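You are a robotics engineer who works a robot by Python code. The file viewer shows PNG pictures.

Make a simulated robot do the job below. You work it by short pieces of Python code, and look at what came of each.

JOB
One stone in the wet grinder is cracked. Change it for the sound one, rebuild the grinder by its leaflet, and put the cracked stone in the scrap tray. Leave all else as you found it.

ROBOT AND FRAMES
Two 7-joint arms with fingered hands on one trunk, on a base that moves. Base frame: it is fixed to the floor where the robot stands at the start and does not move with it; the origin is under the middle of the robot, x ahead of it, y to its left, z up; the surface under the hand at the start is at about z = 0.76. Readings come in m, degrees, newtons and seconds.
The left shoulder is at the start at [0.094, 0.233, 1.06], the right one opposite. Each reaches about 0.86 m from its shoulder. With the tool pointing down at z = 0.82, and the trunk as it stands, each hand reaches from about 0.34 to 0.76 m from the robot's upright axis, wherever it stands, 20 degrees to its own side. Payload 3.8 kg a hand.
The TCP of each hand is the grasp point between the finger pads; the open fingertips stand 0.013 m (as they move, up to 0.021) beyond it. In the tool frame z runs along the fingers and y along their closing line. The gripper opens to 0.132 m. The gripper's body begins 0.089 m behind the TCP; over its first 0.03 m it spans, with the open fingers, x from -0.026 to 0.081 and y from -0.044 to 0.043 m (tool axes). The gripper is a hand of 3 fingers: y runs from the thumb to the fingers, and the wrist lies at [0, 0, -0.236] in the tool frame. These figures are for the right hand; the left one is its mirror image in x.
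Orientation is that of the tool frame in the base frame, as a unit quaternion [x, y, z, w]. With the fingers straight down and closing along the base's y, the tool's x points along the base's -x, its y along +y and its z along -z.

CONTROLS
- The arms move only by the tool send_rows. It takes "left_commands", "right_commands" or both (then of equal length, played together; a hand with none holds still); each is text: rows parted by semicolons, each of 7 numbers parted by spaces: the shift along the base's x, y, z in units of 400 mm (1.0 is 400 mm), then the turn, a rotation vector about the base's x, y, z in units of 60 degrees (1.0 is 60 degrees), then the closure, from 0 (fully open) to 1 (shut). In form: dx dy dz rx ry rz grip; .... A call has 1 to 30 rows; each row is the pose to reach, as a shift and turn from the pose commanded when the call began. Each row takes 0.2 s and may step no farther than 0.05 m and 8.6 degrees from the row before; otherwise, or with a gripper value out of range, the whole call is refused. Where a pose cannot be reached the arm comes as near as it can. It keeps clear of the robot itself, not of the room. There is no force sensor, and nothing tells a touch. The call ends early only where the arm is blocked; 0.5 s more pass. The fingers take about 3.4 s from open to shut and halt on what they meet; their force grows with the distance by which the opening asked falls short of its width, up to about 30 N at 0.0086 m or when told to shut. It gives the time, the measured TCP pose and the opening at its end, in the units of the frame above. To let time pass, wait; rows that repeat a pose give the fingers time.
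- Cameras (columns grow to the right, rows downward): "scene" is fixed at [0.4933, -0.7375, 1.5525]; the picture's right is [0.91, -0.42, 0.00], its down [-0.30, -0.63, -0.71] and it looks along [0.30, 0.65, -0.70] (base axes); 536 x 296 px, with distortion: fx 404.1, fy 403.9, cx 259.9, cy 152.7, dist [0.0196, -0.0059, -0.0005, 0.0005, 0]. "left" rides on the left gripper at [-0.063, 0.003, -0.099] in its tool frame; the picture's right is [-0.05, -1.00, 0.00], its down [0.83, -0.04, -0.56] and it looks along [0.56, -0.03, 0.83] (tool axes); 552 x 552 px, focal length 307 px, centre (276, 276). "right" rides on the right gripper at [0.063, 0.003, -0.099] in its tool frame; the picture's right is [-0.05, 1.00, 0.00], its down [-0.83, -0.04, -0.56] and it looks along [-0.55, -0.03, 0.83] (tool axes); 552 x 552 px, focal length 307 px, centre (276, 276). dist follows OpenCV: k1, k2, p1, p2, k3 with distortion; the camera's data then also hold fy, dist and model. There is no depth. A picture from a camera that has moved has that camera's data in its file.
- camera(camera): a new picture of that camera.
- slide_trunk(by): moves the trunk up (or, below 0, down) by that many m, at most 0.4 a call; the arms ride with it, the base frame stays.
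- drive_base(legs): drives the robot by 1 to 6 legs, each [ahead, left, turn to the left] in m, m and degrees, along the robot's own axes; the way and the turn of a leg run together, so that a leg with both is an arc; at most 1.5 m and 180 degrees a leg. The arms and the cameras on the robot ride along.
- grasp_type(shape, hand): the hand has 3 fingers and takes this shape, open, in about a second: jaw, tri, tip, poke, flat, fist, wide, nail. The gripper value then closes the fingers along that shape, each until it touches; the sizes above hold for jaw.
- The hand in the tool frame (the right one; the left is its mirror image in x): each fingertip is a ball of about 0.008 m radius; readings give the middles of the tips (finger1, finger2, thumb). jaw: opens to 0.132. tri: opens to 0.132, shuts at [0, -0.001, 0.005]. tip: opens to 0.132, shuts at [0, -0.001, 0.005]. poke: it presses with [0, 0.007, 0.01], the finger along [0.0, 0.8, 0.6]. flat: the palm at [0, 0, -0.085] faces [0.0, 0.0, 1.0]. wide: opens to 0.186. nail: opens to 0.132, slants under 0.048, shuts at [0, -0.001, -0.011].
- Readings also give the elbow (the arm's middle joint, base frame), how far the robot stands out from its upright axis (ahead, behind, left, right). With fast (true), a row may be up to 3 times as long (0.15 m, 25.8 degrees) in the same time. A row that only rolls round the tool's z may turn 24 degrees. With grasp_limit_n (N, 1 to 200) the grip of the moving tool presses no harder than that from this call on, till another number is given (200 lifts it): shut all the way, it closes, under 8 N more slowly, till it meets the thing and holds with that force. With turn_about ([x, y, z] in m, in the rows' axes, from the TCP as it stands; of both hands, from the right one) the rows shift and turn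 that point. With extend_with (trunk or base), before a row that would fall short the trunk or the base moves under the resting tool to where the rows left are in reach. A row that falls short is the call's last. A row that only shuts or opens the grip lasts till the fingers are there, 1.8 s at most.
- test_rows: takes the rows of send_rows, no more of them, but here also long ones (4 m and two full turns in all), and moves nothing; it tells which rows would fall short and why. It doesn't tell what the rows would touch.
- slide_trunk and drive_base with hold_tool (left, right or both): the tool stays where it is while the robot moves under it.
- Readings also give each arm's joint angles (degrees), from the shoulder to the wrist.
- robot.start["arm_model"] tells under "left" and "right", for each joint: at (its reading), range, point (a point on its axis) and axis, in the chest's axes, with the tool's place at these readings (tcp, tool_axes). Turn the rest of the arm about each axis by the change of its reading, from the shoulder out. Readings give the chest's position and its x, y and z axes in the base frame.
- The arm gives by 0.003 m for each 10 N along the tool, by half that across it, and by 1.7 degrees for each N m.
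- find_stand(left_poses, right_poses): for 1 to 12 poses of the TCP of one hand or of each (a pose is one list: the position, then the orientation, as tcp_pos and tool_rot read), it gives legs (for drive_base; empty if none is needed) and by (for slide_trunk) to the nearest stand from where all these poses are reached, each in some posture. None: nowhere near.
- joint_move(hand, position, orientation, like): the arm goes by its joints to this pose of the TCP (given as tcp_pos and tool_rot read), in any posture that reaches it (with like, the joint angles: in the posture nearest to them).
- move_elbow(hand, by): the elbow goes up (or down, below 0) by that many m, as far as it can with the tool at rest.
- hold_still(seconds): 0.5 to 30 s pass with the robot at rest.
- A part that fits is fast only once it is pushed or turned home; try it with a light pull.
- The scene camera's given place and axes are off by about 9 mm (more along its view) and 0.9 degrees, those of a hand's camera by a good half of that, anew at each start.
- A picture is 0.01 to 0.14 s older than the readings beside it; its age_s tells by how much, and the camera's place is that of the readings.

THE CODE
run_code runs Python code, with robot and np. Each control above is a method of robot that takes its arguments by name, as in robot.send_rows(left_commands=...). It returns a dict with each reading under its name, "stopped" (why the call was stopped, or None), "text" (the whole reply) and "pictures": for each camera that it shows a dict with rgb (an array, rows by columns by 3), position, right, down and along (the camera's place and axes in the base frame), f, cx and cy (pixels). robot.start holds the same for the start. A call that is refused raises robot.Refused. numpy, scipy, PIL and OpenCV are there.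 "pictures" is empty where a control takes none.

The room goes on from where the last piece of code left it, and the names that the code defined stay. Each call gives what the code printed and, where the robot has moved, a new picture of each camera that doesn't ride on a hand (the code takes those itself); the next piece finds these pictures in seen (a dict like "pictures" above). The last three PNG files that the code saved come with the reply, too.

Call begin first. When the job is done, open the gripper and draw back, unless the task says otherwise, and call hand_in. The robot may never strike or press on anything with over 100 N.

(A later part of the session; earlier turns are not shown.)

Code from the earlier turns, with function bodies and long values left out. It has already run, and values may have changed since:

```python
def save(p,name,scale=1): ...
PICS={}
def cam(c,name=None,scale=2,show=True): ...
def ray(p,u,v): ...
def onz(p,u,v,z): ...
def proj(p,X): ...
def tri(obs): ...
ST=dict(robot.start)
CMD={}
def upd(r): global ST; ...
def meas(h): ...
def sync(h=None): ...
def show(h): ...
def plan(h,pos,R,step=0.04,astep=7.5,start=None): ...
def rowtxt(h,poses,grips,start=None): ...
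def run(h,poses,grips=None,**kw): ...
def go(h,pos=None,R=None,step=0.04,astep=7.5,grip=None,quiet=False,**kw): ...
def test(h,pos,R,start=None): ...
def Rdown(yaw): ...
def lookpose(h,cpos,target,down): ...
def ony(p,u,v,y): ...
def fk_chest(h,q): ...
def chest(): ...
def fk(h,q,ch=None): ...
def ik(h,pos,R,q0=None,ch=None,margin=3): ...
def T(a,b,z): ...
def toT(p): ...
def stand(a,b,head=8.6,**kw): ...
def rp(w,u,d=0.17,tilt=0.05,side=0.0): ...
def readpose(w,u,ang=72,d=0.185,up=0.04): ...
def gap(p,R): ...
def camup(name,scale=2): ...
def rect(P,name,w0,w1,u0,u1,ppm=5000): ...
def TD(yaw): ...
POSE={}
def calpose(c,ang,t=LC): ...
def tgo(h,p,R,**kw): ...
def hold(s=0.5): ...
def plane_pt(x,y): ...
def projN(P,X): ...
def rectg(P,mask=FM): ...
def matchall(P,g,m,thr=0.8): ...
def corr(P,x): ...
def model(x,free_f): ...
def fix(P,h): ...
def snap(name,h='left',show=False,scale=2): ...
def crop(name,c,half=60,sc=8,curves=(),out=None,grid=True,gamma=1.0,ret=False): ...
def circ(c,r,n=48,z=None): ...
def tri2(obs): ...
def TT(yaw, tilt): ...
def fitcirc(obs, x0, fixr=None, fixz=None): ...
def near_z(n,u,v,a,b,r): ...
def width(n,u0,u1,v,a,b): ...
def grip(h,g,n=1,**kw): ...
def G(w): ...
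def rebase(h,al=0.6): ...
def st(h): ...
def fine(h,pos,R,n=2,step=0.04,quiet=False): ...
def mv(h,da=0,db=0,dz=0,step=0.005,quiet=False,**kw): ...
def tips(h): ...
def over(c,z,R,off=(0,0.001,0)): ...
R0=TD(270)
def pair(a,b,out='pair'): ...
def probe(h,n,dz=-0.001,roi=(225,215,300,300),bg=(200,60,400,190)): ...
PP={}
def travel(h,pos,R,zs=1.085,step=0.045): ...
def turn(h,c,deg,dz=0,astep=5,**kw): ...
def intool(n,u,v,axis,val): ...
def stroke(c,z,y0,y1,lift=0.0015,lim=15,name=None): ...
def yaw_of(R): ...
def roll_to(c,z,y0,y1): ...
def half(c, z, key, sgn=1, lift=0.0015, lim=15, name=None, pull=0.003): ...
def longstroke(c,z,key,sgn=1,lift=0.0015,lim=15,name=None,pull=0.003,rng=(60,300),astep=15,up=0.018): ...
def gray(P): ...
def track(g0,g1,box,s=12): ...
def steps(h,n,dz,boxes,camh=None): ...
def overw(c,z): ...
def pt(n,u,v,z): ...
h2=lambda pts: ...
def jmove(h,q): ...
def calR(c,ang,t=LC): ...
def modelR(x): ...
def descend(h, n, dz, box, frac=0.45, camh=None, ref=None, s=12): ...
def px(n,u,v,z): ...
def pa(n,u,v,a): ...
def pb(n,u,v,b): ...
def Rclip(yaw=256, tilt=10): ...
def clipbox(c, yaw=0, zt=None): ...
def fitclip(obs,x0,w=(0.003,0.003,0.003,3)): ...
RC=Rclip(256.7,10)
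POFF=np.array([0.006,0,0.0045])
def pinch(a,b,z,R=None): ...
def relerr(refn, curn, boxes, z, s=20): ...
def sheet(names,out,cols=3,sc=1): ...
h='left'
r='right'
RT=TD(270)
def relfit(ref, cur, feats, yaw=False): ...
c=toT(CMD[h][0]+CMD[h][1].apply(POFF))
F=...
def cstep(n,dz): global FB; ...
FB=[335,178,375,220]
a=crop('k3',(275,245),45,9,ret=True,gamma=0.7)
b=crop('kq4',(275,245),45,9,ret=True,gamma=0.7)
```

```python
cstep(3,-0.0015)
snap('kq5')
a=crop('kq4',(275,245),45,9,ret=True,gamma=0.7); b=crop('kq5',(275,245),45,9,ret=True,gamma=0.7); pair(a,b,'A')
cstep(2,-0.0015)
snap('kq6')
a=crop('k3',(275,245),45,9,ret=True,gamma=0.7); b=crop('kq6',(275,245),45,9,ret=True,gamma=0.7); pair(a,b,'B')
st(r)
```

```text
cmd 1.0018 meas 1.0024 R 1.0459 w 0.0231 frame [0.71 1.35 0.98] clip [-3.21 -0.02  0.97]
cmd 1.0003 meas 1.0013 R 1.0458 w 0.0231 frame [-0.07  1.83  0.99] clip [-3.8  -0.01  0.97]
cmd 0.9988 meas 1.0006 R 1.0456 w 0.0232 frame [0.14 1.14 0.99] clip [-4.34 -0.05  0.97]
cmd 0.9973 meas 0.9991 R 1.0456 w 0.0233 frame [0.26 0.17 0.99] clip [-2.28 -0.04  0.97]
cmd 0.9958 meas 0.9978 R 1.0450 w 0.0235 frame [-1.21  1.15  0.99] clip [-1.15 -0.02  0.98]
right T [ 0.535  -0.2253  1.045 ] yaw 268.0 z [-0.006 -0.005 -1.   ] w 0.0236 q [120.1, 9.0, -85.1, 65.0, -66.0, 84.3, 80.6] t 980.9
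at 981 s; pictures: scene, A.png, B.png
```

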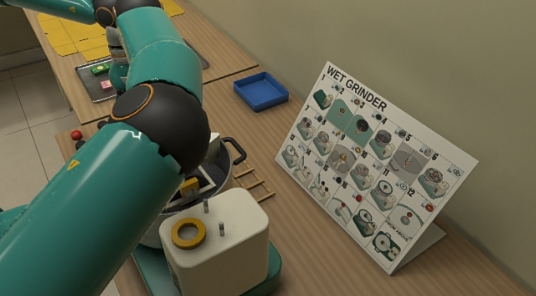

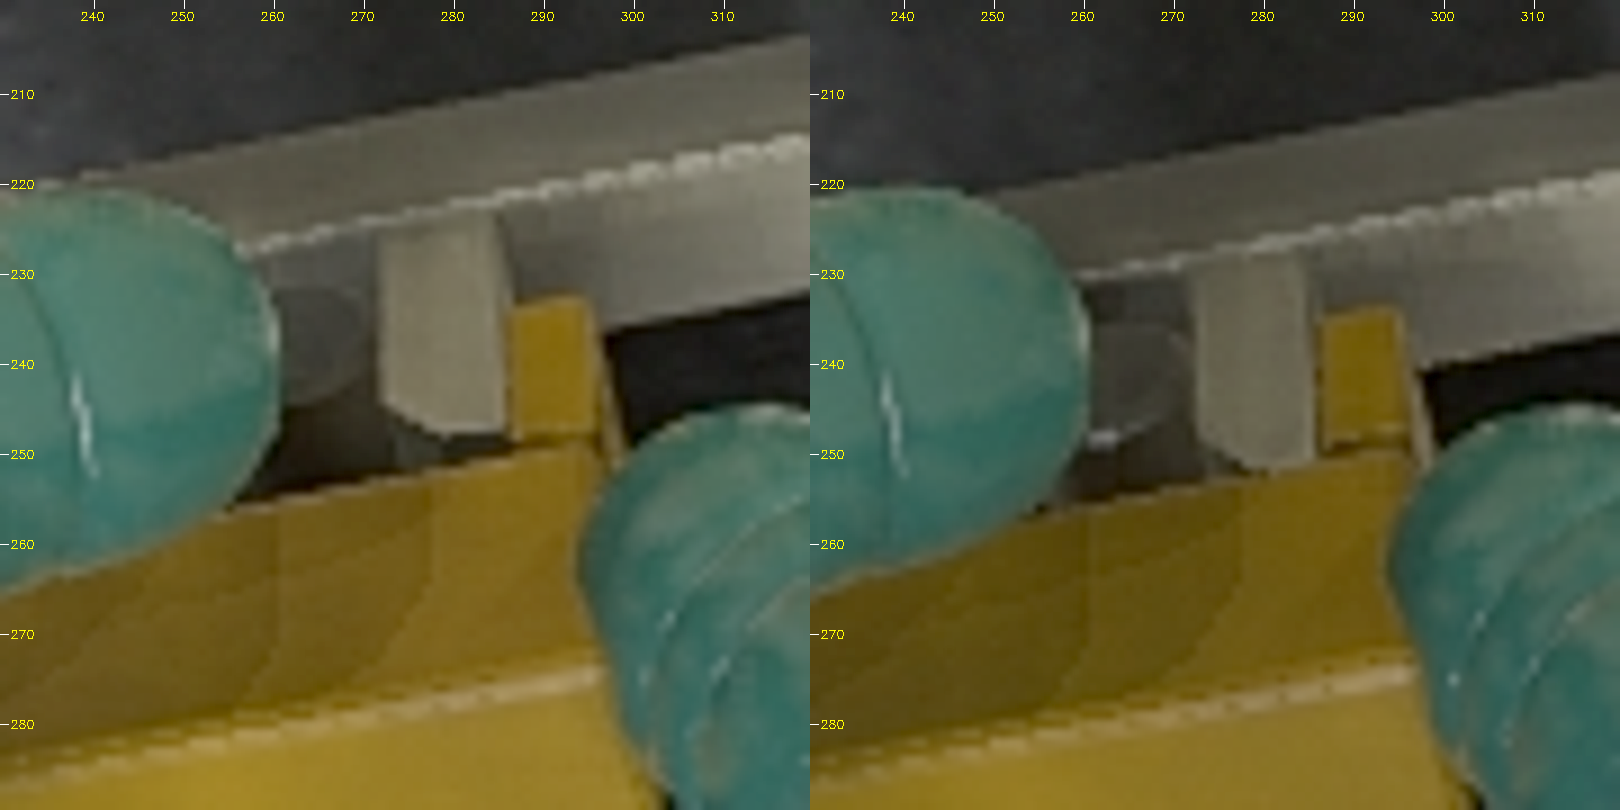

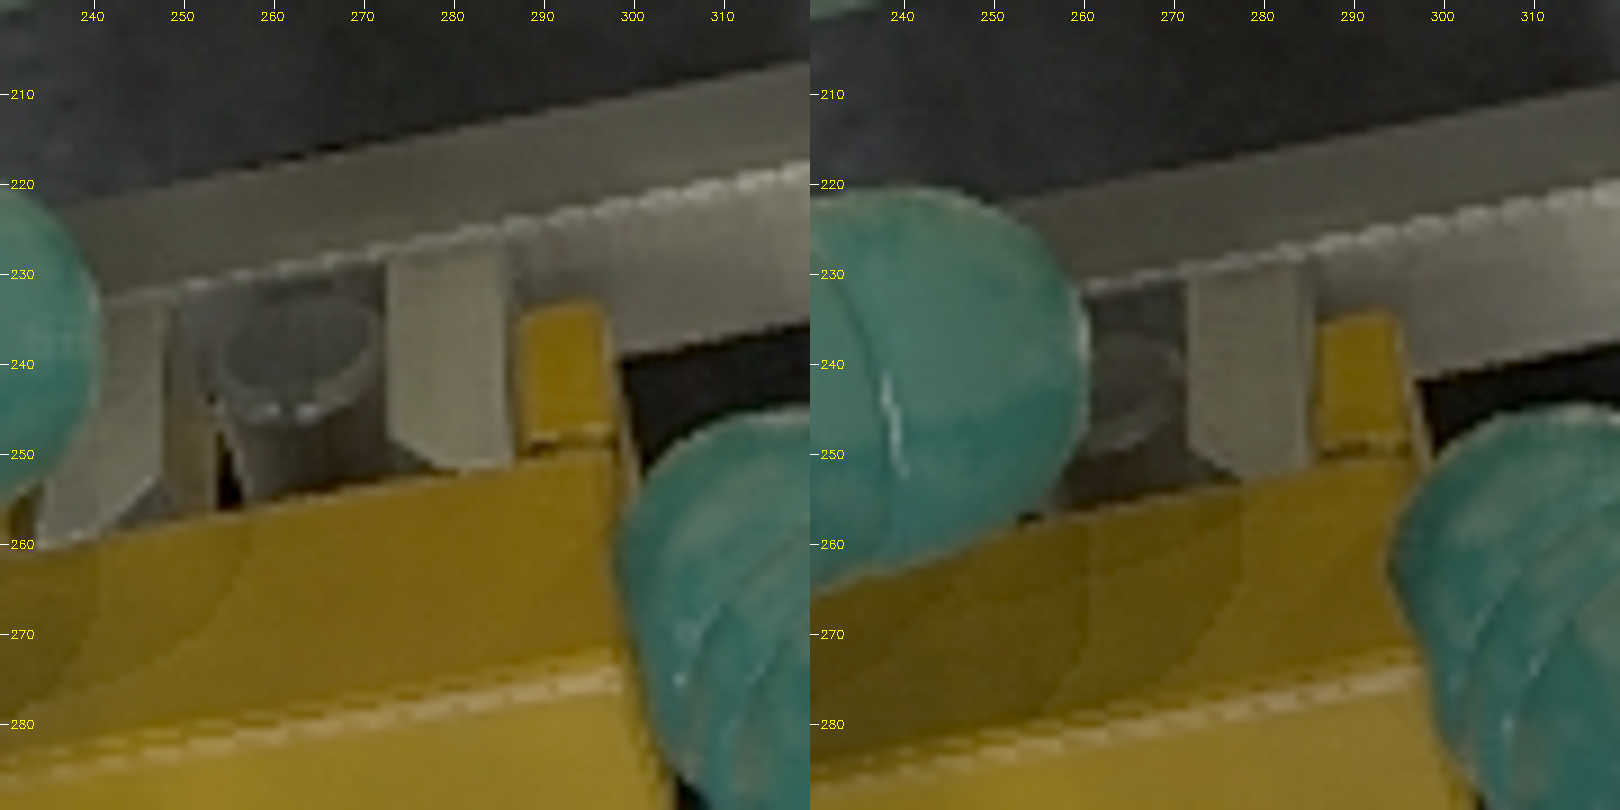

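```python
cstep(4,-0.0015)
snap('kq7')
a=crop('kq6',(275,245),45,9,ret=True,gamma=0.7); b=crop('kq7',(275,245),45,9,ret=True,gamma=0.7); pair(a,b,'A')
st(h); st(r)
cstep(4,0.003)
snap('kq8')
cstep(3,0.0015)
snap('kq9')
a=crop('kq8',(275,245),45,9,ret=True,gamma=0.7); b=crop('kq9',(275,245),45,9,ret=True,gamma=0.7); pair(a,b,'B')
```

```text
cmd 0.9943 meas 0.9975 R 1.0450 w 0.0235 frame [0.06 0.11 1.  ] clip [-4.67  0.99  0.97]
cmd 0.9928 meas 0.9969 R 1.0449 w 0.0234 frame [-0.14  0.77  0.99] clip [-7.02  1.95  0.97]
cmd 0.9913 meas 0.9966 R 1.0449 w 0.0236 frame [-0.05  0.12  1.  ] clip [-5.3   1.94  0.97]
cmd 0.9898 meas 0.9957 R 1.0449 w 0.0235 frame [-0.02  0.39  0.99] clip [-1.86  1.96  0.97]
left T [ 0.5355 -0.1199  0.9957] yaw 255.4 z [ 0.005 -0.174 -0.985] w 0.0235 q [87.2, 86.7, -76.7, 115.8, -73.0, 75.0, 31.6] t 982.7
right T [ 0.5349 -0.2248  1.0449] yaw 268.0 z [-0.005 -0.004 -1.   ] w 0.0236 q [120.1, 8.9, -85.1, 64.9, -66.0, 84.3, 80.6] t 982.7
cmd 0.9928 meas 0.9970 R 1.0450 w 0.0240 frame [-0.07 -0.95  1.  ] clip [-6.15  1.93  0.97]
cmd 0.9958 meas 0.9982 R 1.0452 w 0.0233 frame [ 0.08 -0.64  0.99] clip [-4.07  0.99  0.97]
cmd 0.9988 meas 0.9998 R 1.0463 w 0.0234 frame [-0.17 -0.33  0.99] clip [-2.07 -0.02  0.97]
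cmd 1.0018 meas 1.0016 R 1.0470 w 0.0234 frame [ 0.14 -1.41  0.98] clip [-4.49 -0.09  0.97]
cmd 1.0033 meas 1.0034 R 1.0469 w 0.0234 frame [-0.22 -1.19  0.99] clip [-5.01 -0.02  0.97]
cmd 1.0048 meas 1.0054 R 1.0472 w 0.0233 frame [-0.21 -0.4   0.98] clip [-0.95 -0.98  0.97]
cmd 1.0063 meas 1.0067 R 1.0477 w 0.0233 frame [-0.14 -1.16  0.99] clip [-2.   -1.01  0.97]
at 987 s; pictures: scene, A.png, B.png
```

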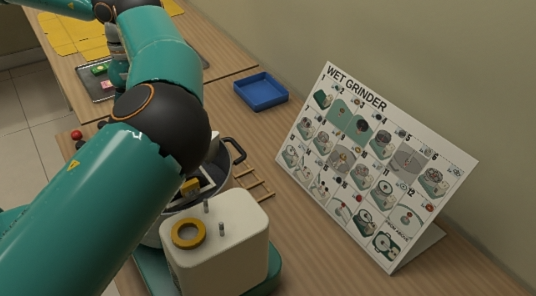

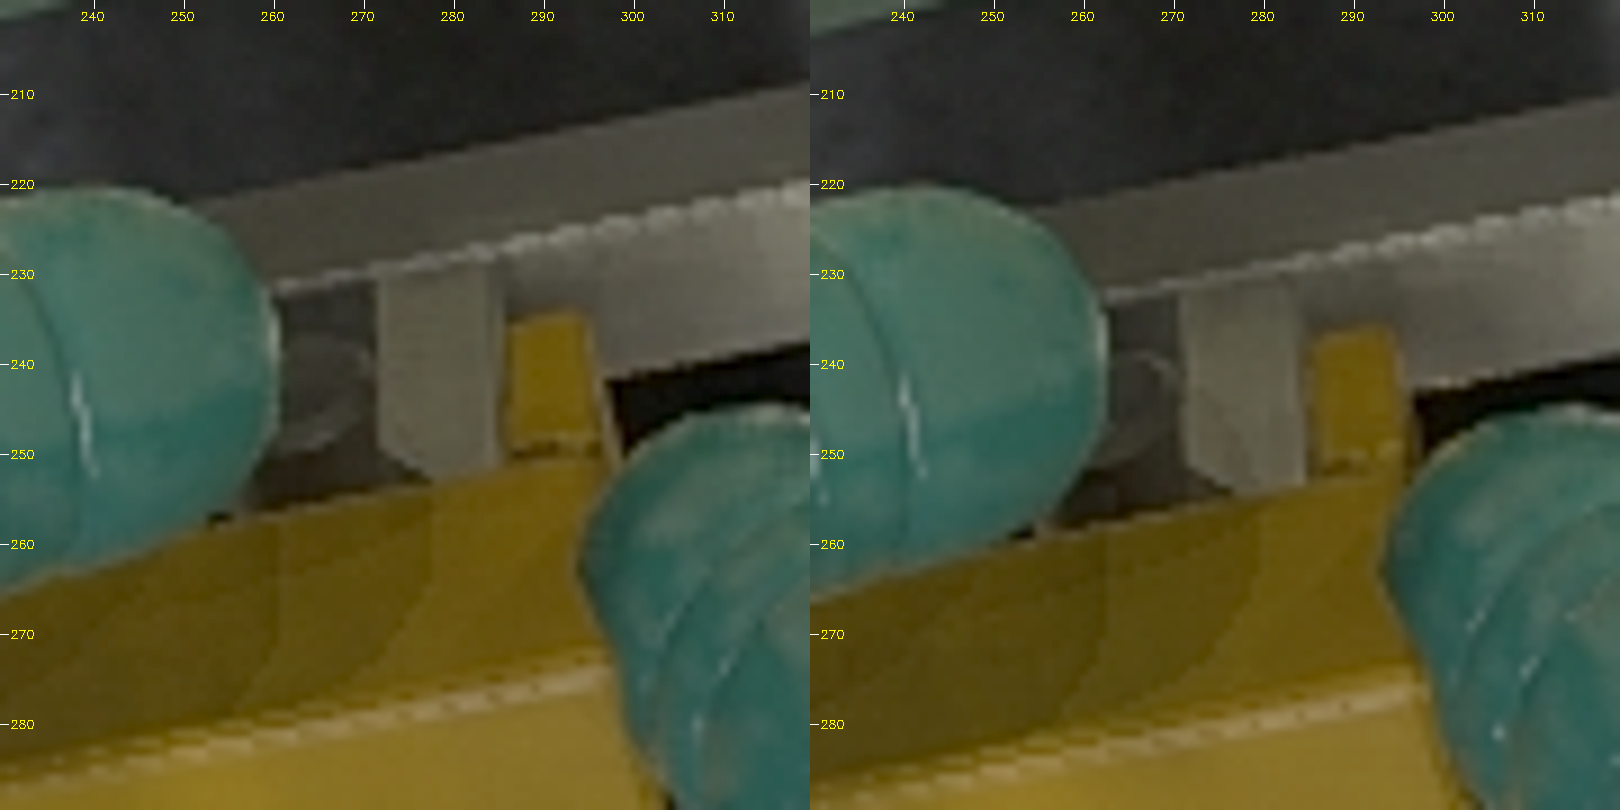

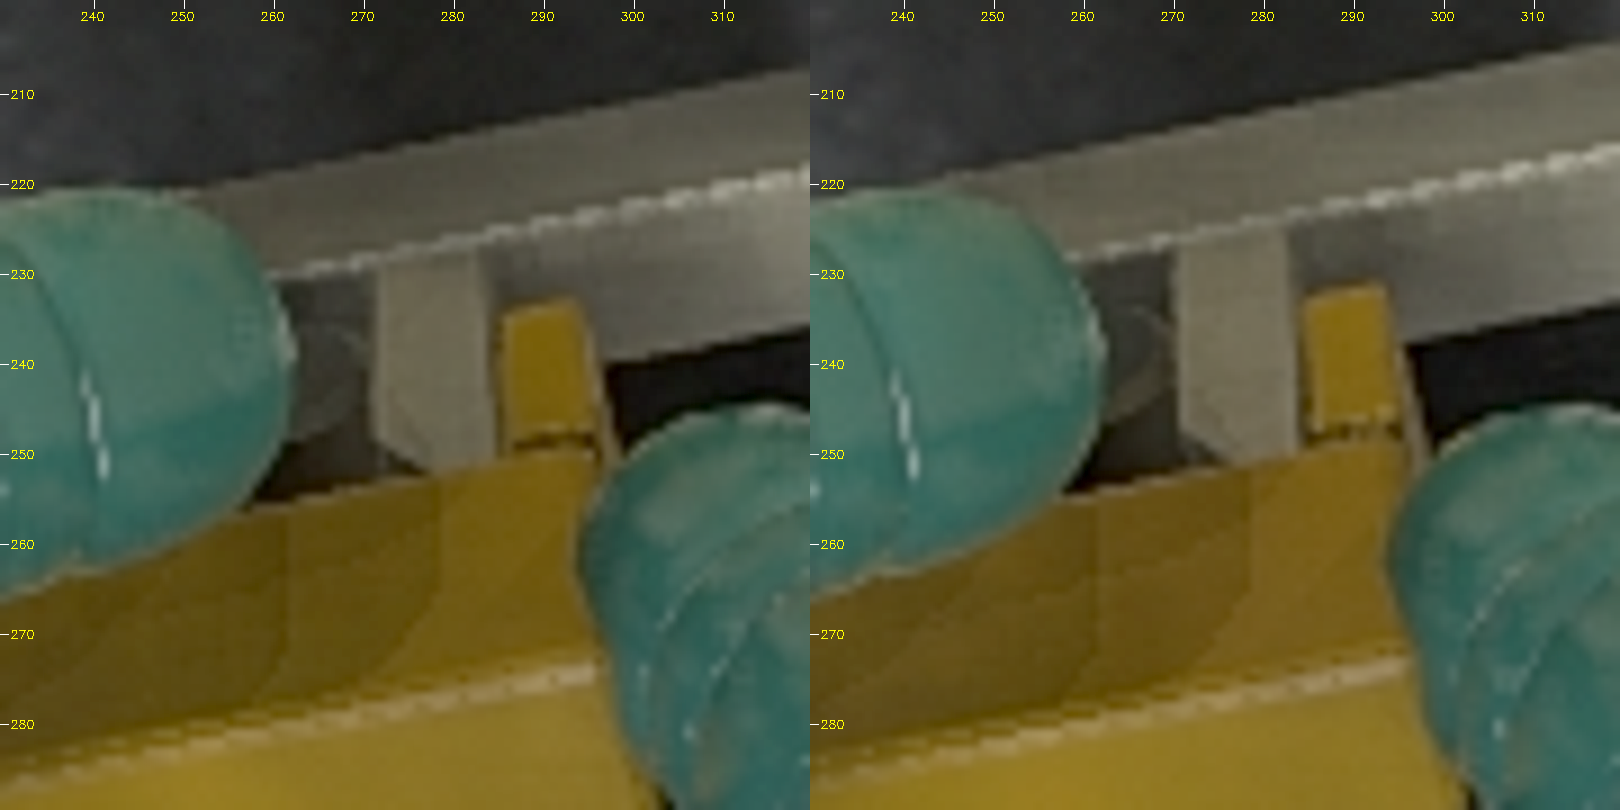

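```python
mv(h,dz=-0.0065,step=0.002)
grip(h,G(0.05),2)
snap('kq10')
a=crop('k2',(262,255),55,7,ret=True,gamma=0.7); b=crop('kq10',(262,255),55,7,ret=True,gamma=0.7); pair(a,b,'A')
mv(h,dz=0.04,step=0.01)
go(h,T(0.534,-0.07,1.05),RC,step=0.02,quiet=True); st(h)
snap('kq11')
sheet(['k0','kq11'],'B',cols=2,sc=1.5)
```

```text
left T [ 0.5355 -0.1196  1.0015] yaw 255.3 z [-0.001 -0.172 -0.985] w 0.0227 q [87.5, 86.7, -76.1, 115.7, -72.6, 75.9, 31.8] t 988.0
left T [ 0.5357 -0.1213  1.0404] yaw 255.3 z [-0.001 -0.172 -0.985] w 0.0514 q [90.9, 87.6, -73.3, 114.6, -68.8, 81.1, 31.8] t 990.8
left T [ 0.5337 -0.0692  1.0511] yaw 256.5 z [ 0.002 -0.177 -0.984] w 0.0514 q [89.0, 93.3, -72.3, 110.9, -66.8, 83.2, 23.9] t 991.8
at 992 s; pictures: scene, A.png, B.png
```

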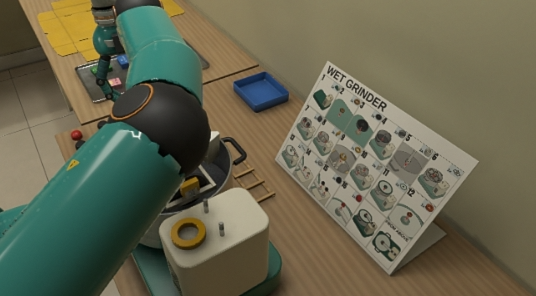

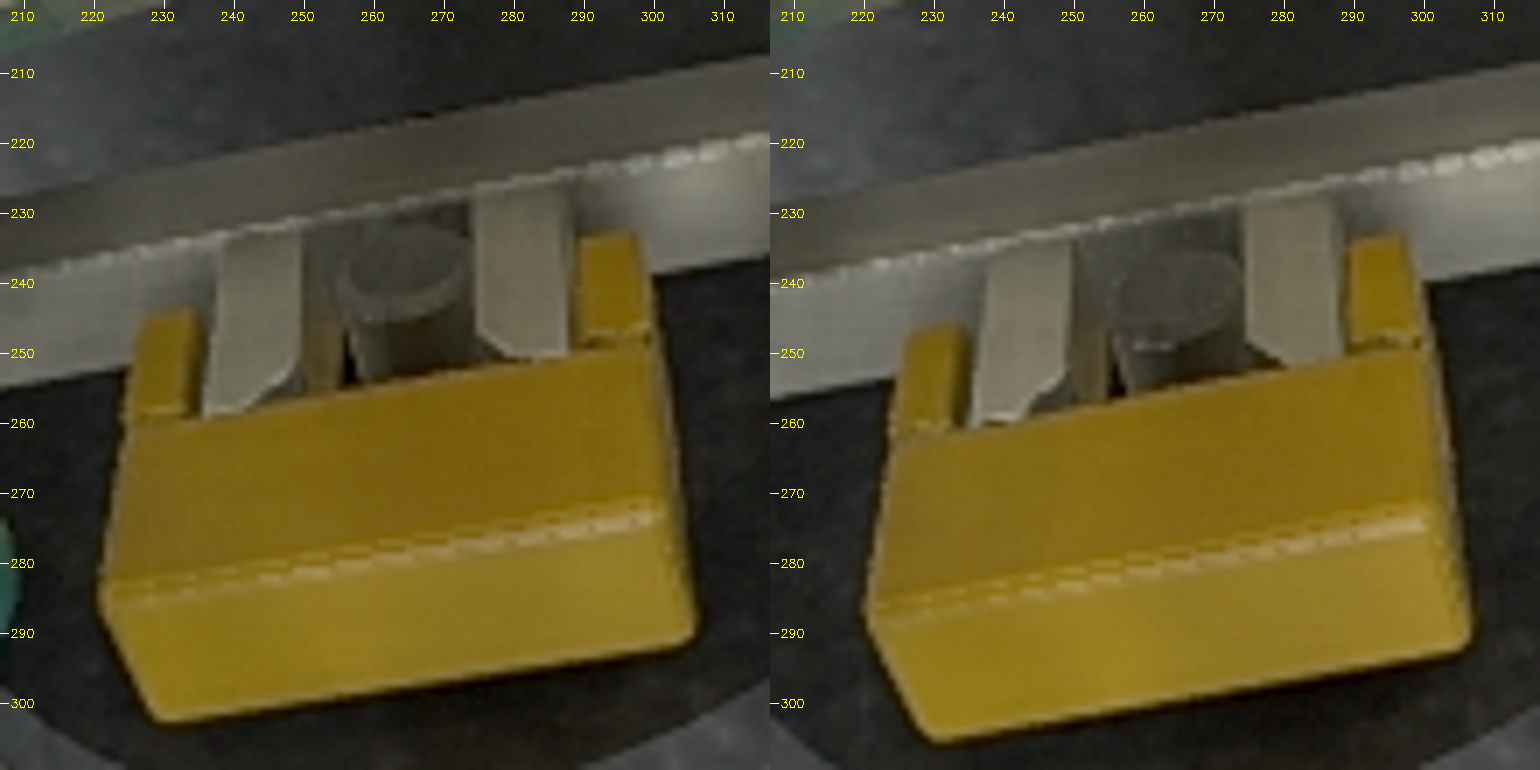

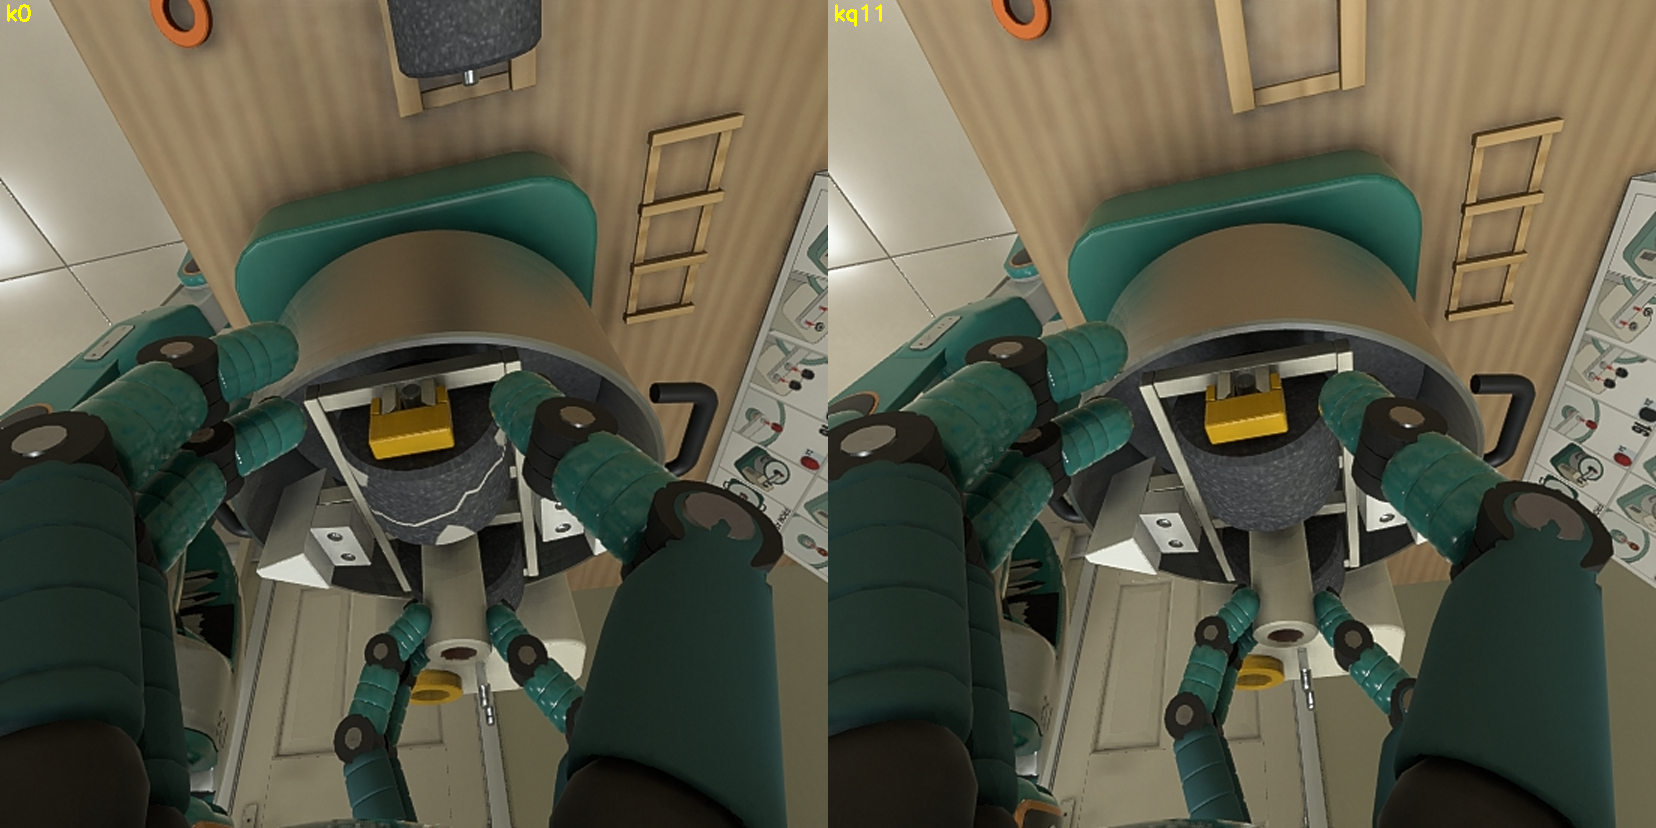

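```python
print(toT(CMD[r][0]))
mv(r,dz=-0.05,step=0.005)
snap('hq6','right')
descend(r,12,-0.002,(380,500,470,535) if False else (190,400,330,440),frac=0.35,s=10)
st(r); snap('hq7','right'); snap('hq7l')
sheet(['hq2','hq7','hq7l'],'A')
```

```text
[ 0.5354 -0.2268  1.046 ]
right T [ 0.5352 -0.2278  0.9979] yaw 268.1 z [-0.006 -0.005 -1.   ] w 0.0236 q [116.3, 7.8, -87.9, 67.1, -68.9, 79.8, 82.1] t 995.1
cmd 0.9940 meas 0.9958 w 0.0236 [0.23 0.88 0.98]
cmd 0.9920 meas 0.9917 w 0.0236 [-0.52  1.61  0.93]
cmd 0.9900 meas 0.9910 w 0.0236 [0.34 0.84 0.98]
cmd 0.9880 meas 0.9891 w 0.0236 [-0.15  1.14  0.97]
cmd 0.9860 meas 0.9875 w 0.0236 [-0.04  1.31  0.96]
cmd 0.9840 meas 0.9851 w 0.0236 [-0.36  0.94  0.98]
cmd 0.9820 meas 0.9849 w 0.0236 [ 0.32 -0.13  1.  ]
cmd 0.9800 meas 0.9846 w 0.0236 [-0.39  0.11  0.99]
cmd 0.9780 meas 0.9833 w 0.0237 [0.14 0.17 1.  ]
cmd 0.9760 meas 0.9811 w 0.0238 [-0.99  1.62  0.94]
cmd 0.9740 meas 0.9809 w 0.0238 [ 0.17 -0.    1.  ]
cmd 0.9720 meas 0.9806 w 0.0239 [-0.01  0.02  1.  ]
right T [ 0.5347 -0.2269  0.9806] yaw 268.0 z [-0.009 -0.002 -1.   ] w 0.0239 q [114.9, 7.3, -88.8, 67.2, -69.7, 78.4, 82.3] t 1001.3
at 1001 s; pictures: scene, A.png
```

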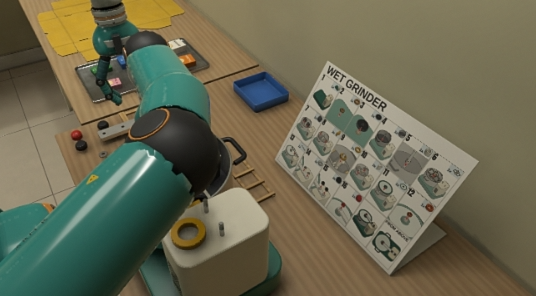

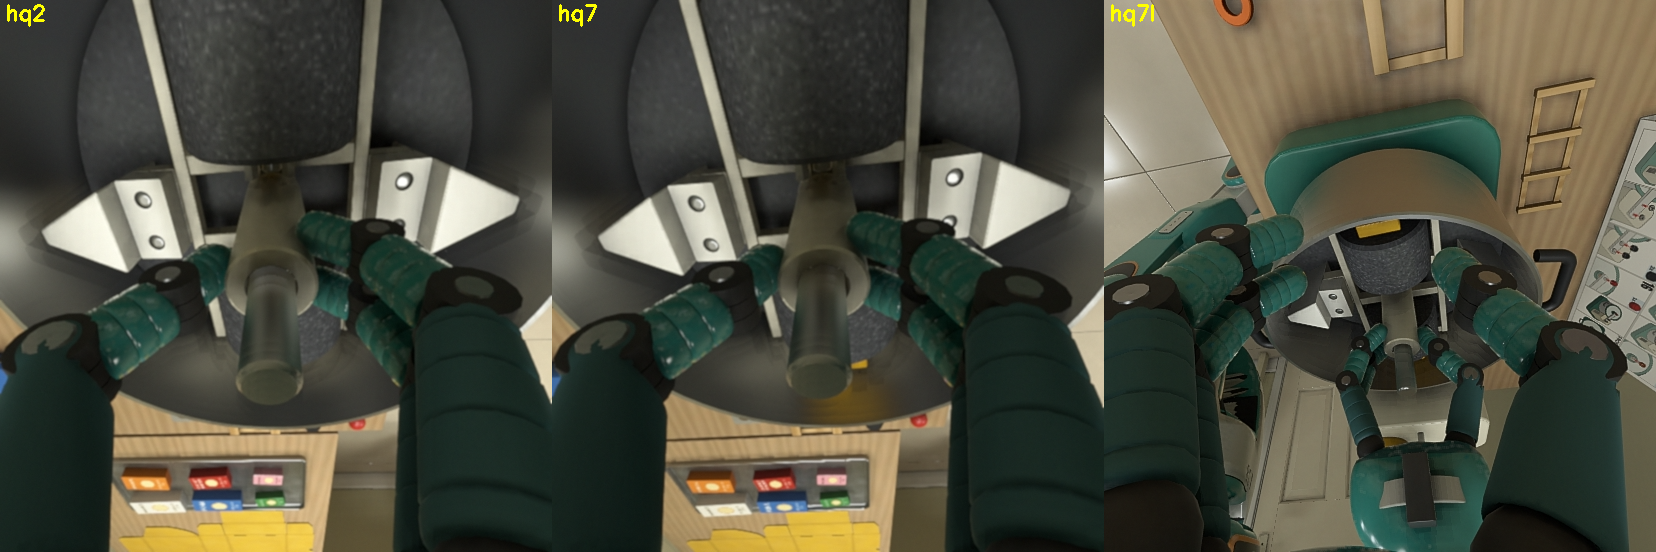

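```python
mv(r,dz=0.005,step=0.002)
grip(r,G(0.055),2); rebase(r); 
fine(r,T(0.5358,-0.2260,0.980),RT)
snap('hq8','right')
a=crop('hq1',(272,310),100,4,ret=True,gamma=0.7); b=crop('hq8',(272,310),100,4,ret=True,gamma=0.7); pair(a,b,'A')
g0,g1=gray(PICS['hq1']),gray(PICS['hq8'])
print('tube',track(g0,g1,(222,235,320,290),12),'shaft top',track(g0,g1,(230,350,312,408),12))
g0=gray(PICS['h0'])
print('tube',track(g0,g1,(222,235,320,290),12),'shaft top',track(g0,g1,(230,350,312,408),12))
```

```text
right T [ 0.5346 -0.227   0.9811] yaw 268.2 z [-0.007 -0.004 -1.   ] w 0.0239 q [115.1, 7.3, -88.8, 67.3, -69.7, 78.5, 82.3] t 1002.2
right T [ 0.5369 -0.2256  0.9809] yaw 269.8 z [-0.004 -0.001 -1.   ] w 0.0557 q [114.7, 7.1, -88.8, 66.9, -70.2, 78.2, 80.5] t 1005.6
tube [7.14 2.7  0.89] shaft top [7.02 6.37 0.56]
tube [4.93 1.25 0.89] shaft top [-0.2   2.67  0.81]
at 1006 s; pictures: scene, A.png
```

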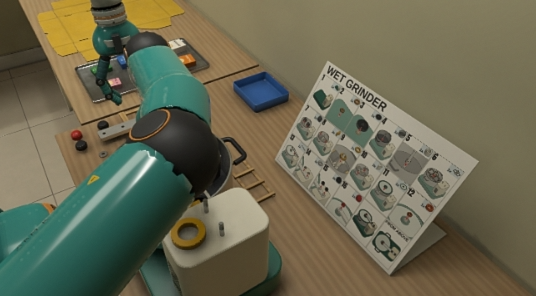

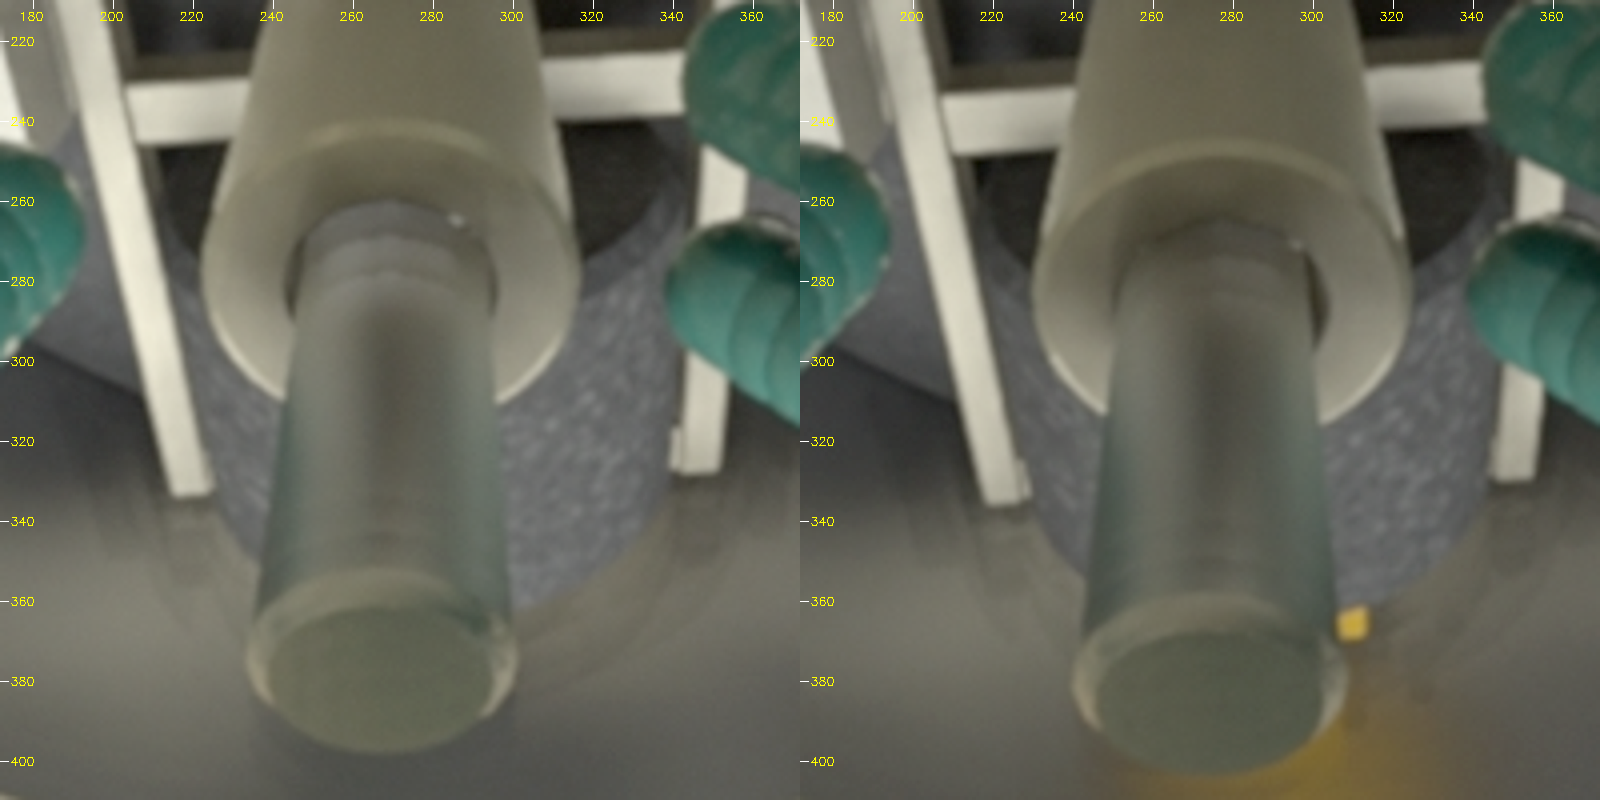

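```python
mv(r,dz=0.12,step=0.02)
travel(r,T(0.50,-0.70,1.10),TD(290),zs=1.10); st(r)
grip(h,G(0.066),1)
p=PP['ring'][1][0]
travel(h,p+[0,0,0.05],R0,zs=1.08)
snap('rq0')
fine(h,p+[0,0,0.02],R0,step=0.015)
snap('rq1')
for n in ['rp0','rp1','rp2','r0','r2','r3','r4','r5','r6']:
    hh,pp,RR=POSE[n]; print(n,hh,np.round(toT(pp),4))
sheet(['rp1','rp2','rq1','r2','r4','r6'],'A')
```

```text
right T [ 0.5364 -0.2256  1.1009] yaw 269.7 z [-0.003  0.003 -1.   ] w 0.0557 q [124.2, 9.9, -81.8, 61.0, -63.6, 89.6, 76.8] t 1007.4
right T [ 0.5014 -0.7008  1.0996] yaw 289.8 z [-0.002  0.001 -1.   ] w 0.0557 q [107.4, 92.4, -80.2, 119.3, -66.6, 92.5, 30.6] t 1010.2
left T [ 0.4881 -0.4233  1.0367] yaw 270.2 z [-0.003  0.    -1.   ] w 0.0665 q [111.9, 35.7, -79.7, 106.3, -73.2, 83.0, 92.6] t 1016.5
rp0 right [ 0.5319 -0.6605  1.1014]
rp1 left [ 0.4866 -0.4239  1.0559]
rp2 left [ 0.4872 -0.4231  1.0173]
r0 left [ 0.5343 -0.2253  0.9508]
r2 left [ 0.5344 -0.227   0.9396]
r3 left [ 0.5343 -0.2249  0.9477]
r4 left [ 0.5351 -0.2244  0.9728]
r5 left [ 0.535  -0.2263  0.9974]
r6 left [ 0.536  -0.2249  1.0123]
at 1017 s; pictures: scene, A.png
```

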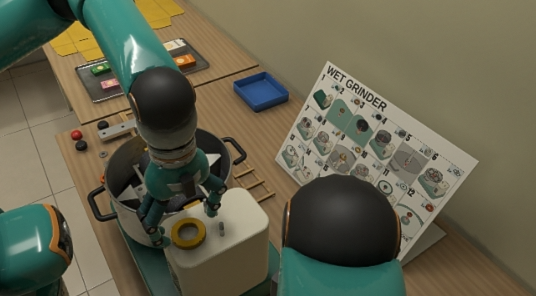

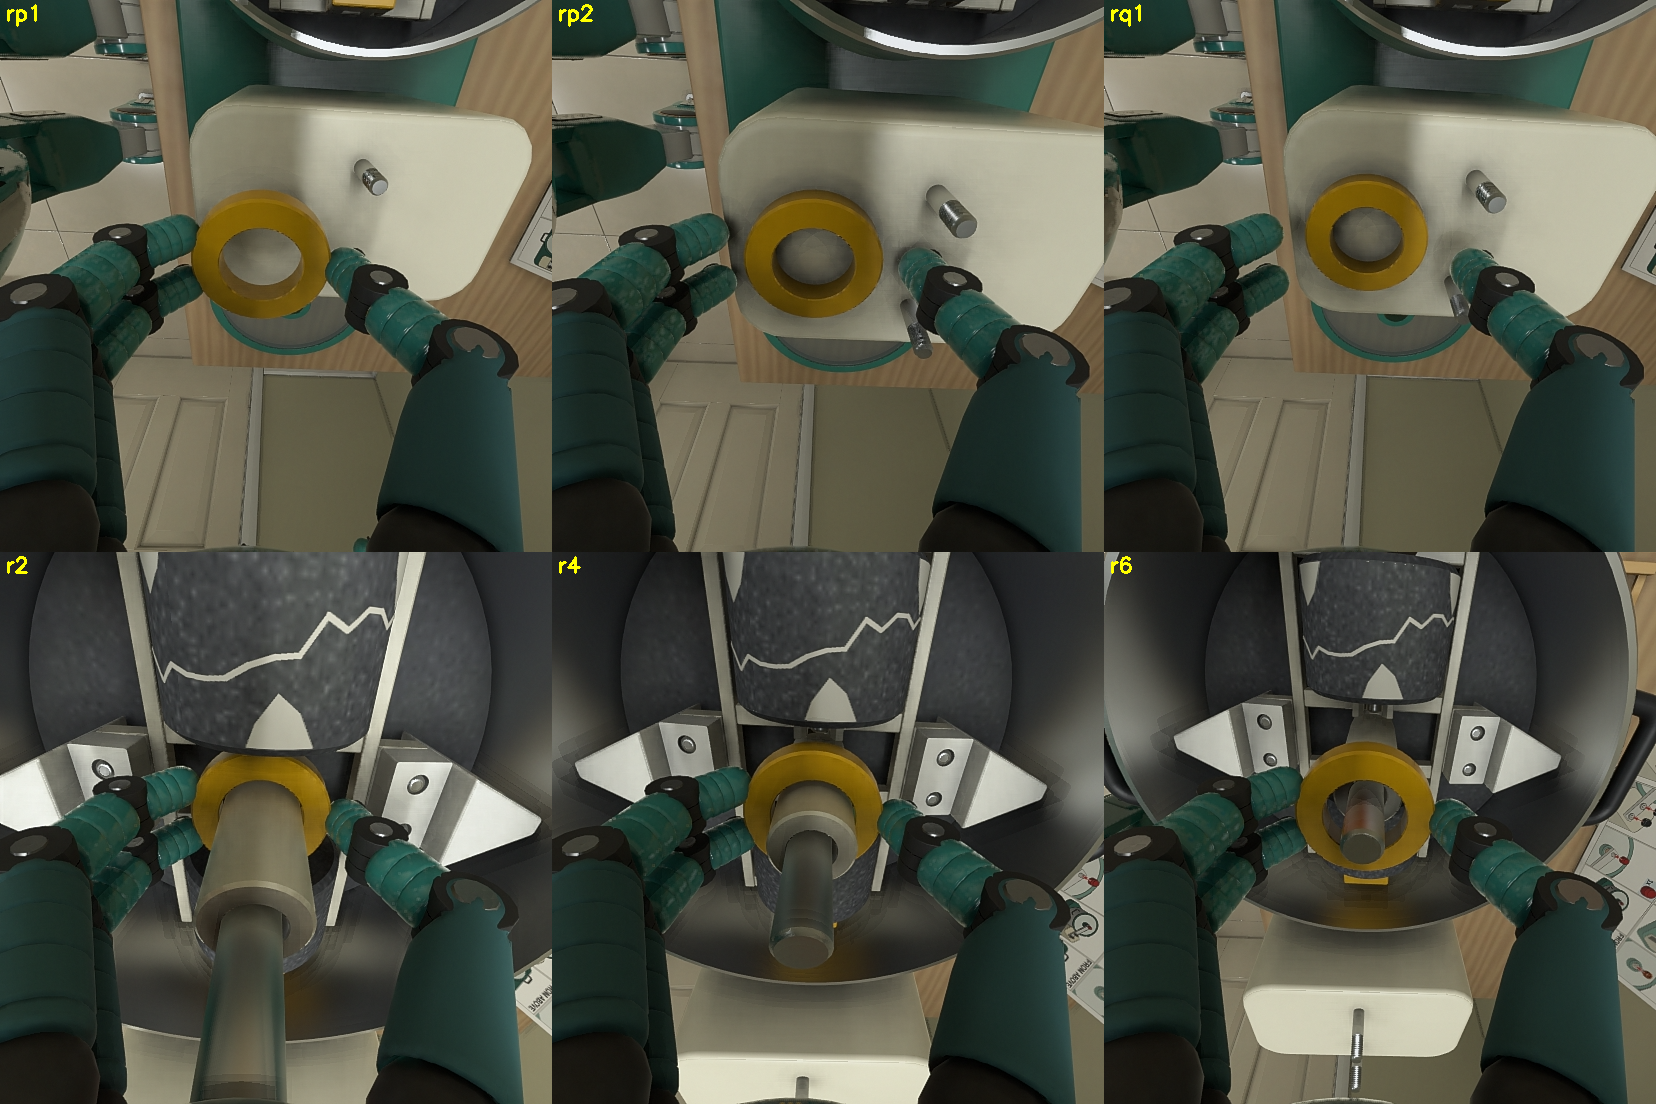

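```python
fine(h,p+[0,0,0.0002],R0,step=0.007)
snap('rq2')
d,_=relerr('rp2','rq2',[(195,190,330,320)],1.012)
if np.linalg.norm(d)>0.0008: mv(h,da=d[0],db=d[1])
print(grip(h,1.0,2,grasp_limit_n=12)[0])
snap('rq3')
mv(h,dz=0.012,step=0.004)
snap('rq4')
a=crop('rp1',(262,255),100,4,ret=True); b=crop('rq4',(262,255),100,4,ret=True); pair(a,b,'A')
```

```text
left T [ 0.4873 -0.4226  1.0176] yaw 270.1 z [ 0.  0. -1.] w 0.0664 q [110.2, 35.2, -81.1, 107.3, -75.4, 81.4, 93.3] t 1018.4
  box [0.24 1.03 0.97] [ 0.1038 -0.6536]
shift mm [ 0.1038 -0.6536] yaw 0 dz 0.3
0.0497
left T [ 0.4866 -0.4225  1.0289] yaw 270.0 z [ 0.  0. -1.] w 0.0498 q [111.1, 35.7, -80.2, 107.0, -74.2, 82.3, 93.0] t 1021.4
at 1021 s; pictures: scene, A.png
```

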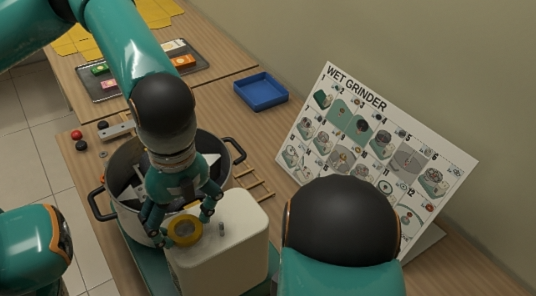

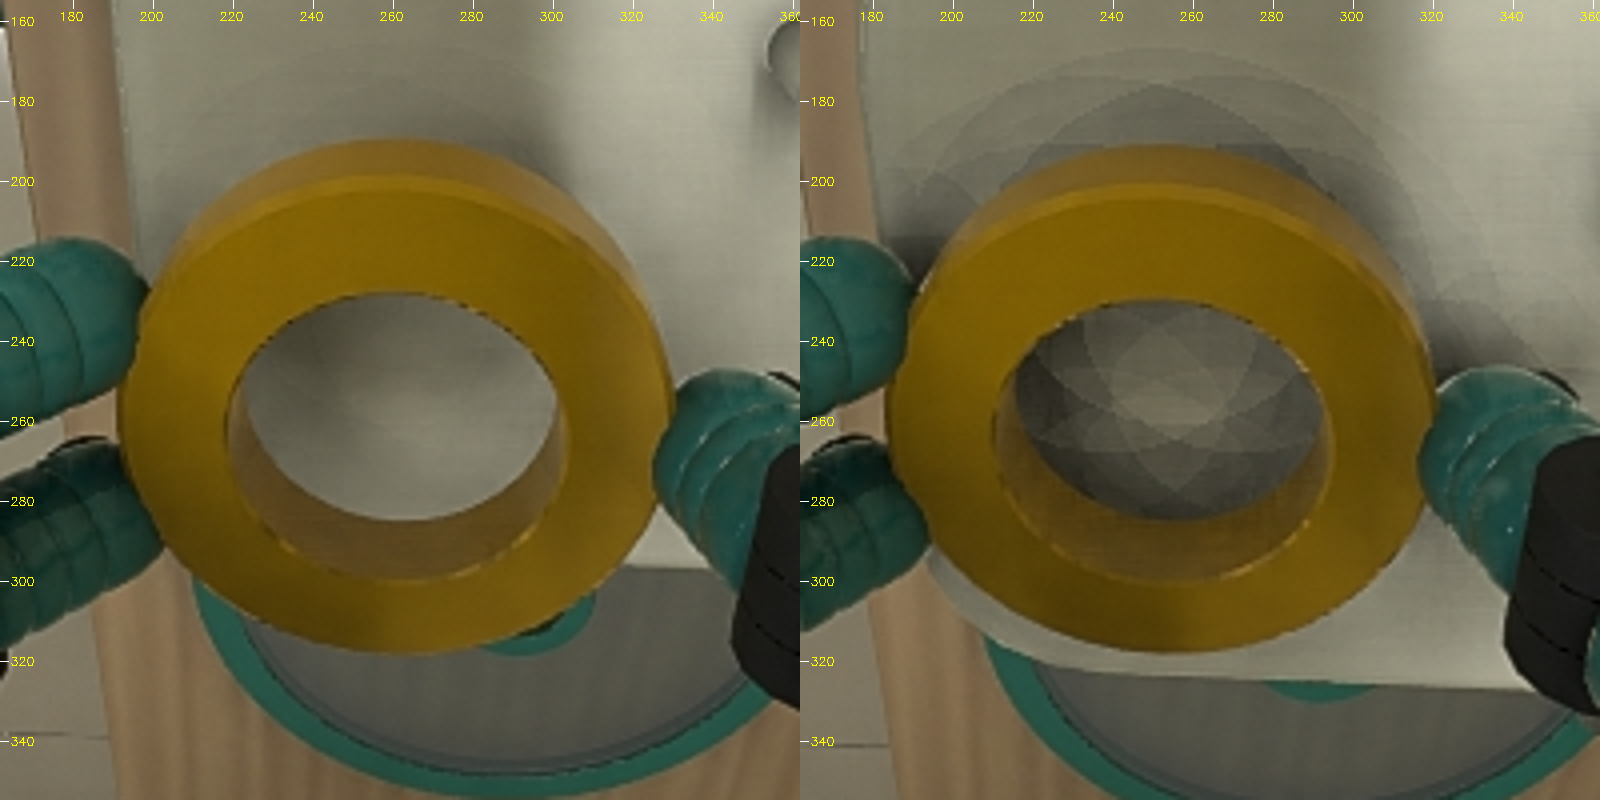

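```python
travel(h,T(0.5351+0.0035,-0.2255,1.06),R0,zs=1.07,step=0.035)
fine(h,T(0.5351+0.0035,-0.2255,1.012),R0,step=0.012)
snap('rq5')
a=crop('r6',(262,245),100,4,ret=True,gamma=0.8); b=crop('rq5',(262-8,245),100,4,ret=True,gamma=0.8); pair(a,b,'A')
```

```text
left T [ 0.5382 -0.2257  1.0122] yaw 270.0 z [ 0.  0. -1.] w 0.0495 q [100.2, 66.6, -80.9, 115.9, -77.5, 83.3, 69.3] t 1026.7
at 1027 s; pictures: scene, A.png
```

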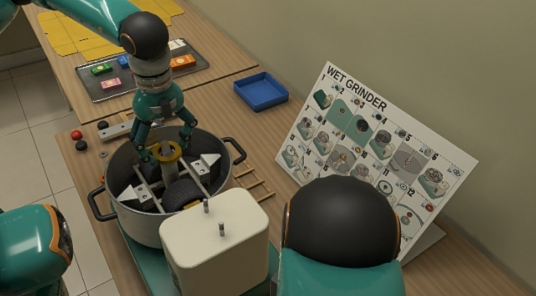

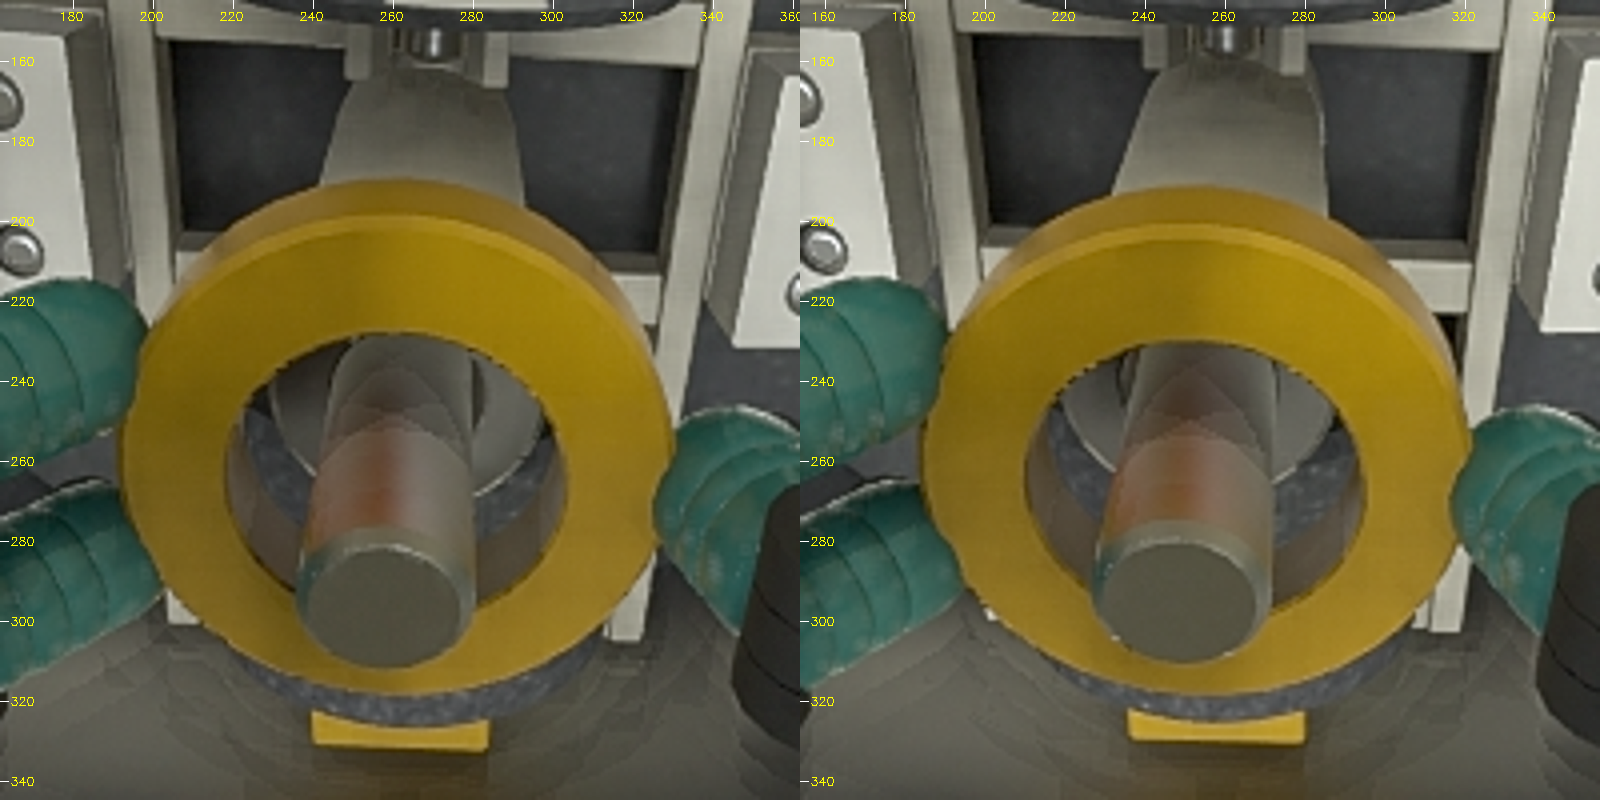

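```python
mv(h,db=0.001,dz=-0.006,step=0.003)
snap('rq6')
a=crop('r5',(262,255),55,7,ret=True,gamma=0.7); b=crop('rq6',(262-8,255),55,7,ret=True,gamma=0.7); pair(a,b,'A')
```

```text
left T [ 0.5371 -0.2248  1.0074] yaw 270.0 z [-0.002 -0.001 -1.   ] w 0.0495 q [99.6, 66.6, -81.2, 116.2, -78.1, 82.7, 69.4] t 1027.7
at 1028 s; pictures: scene, A.png
```

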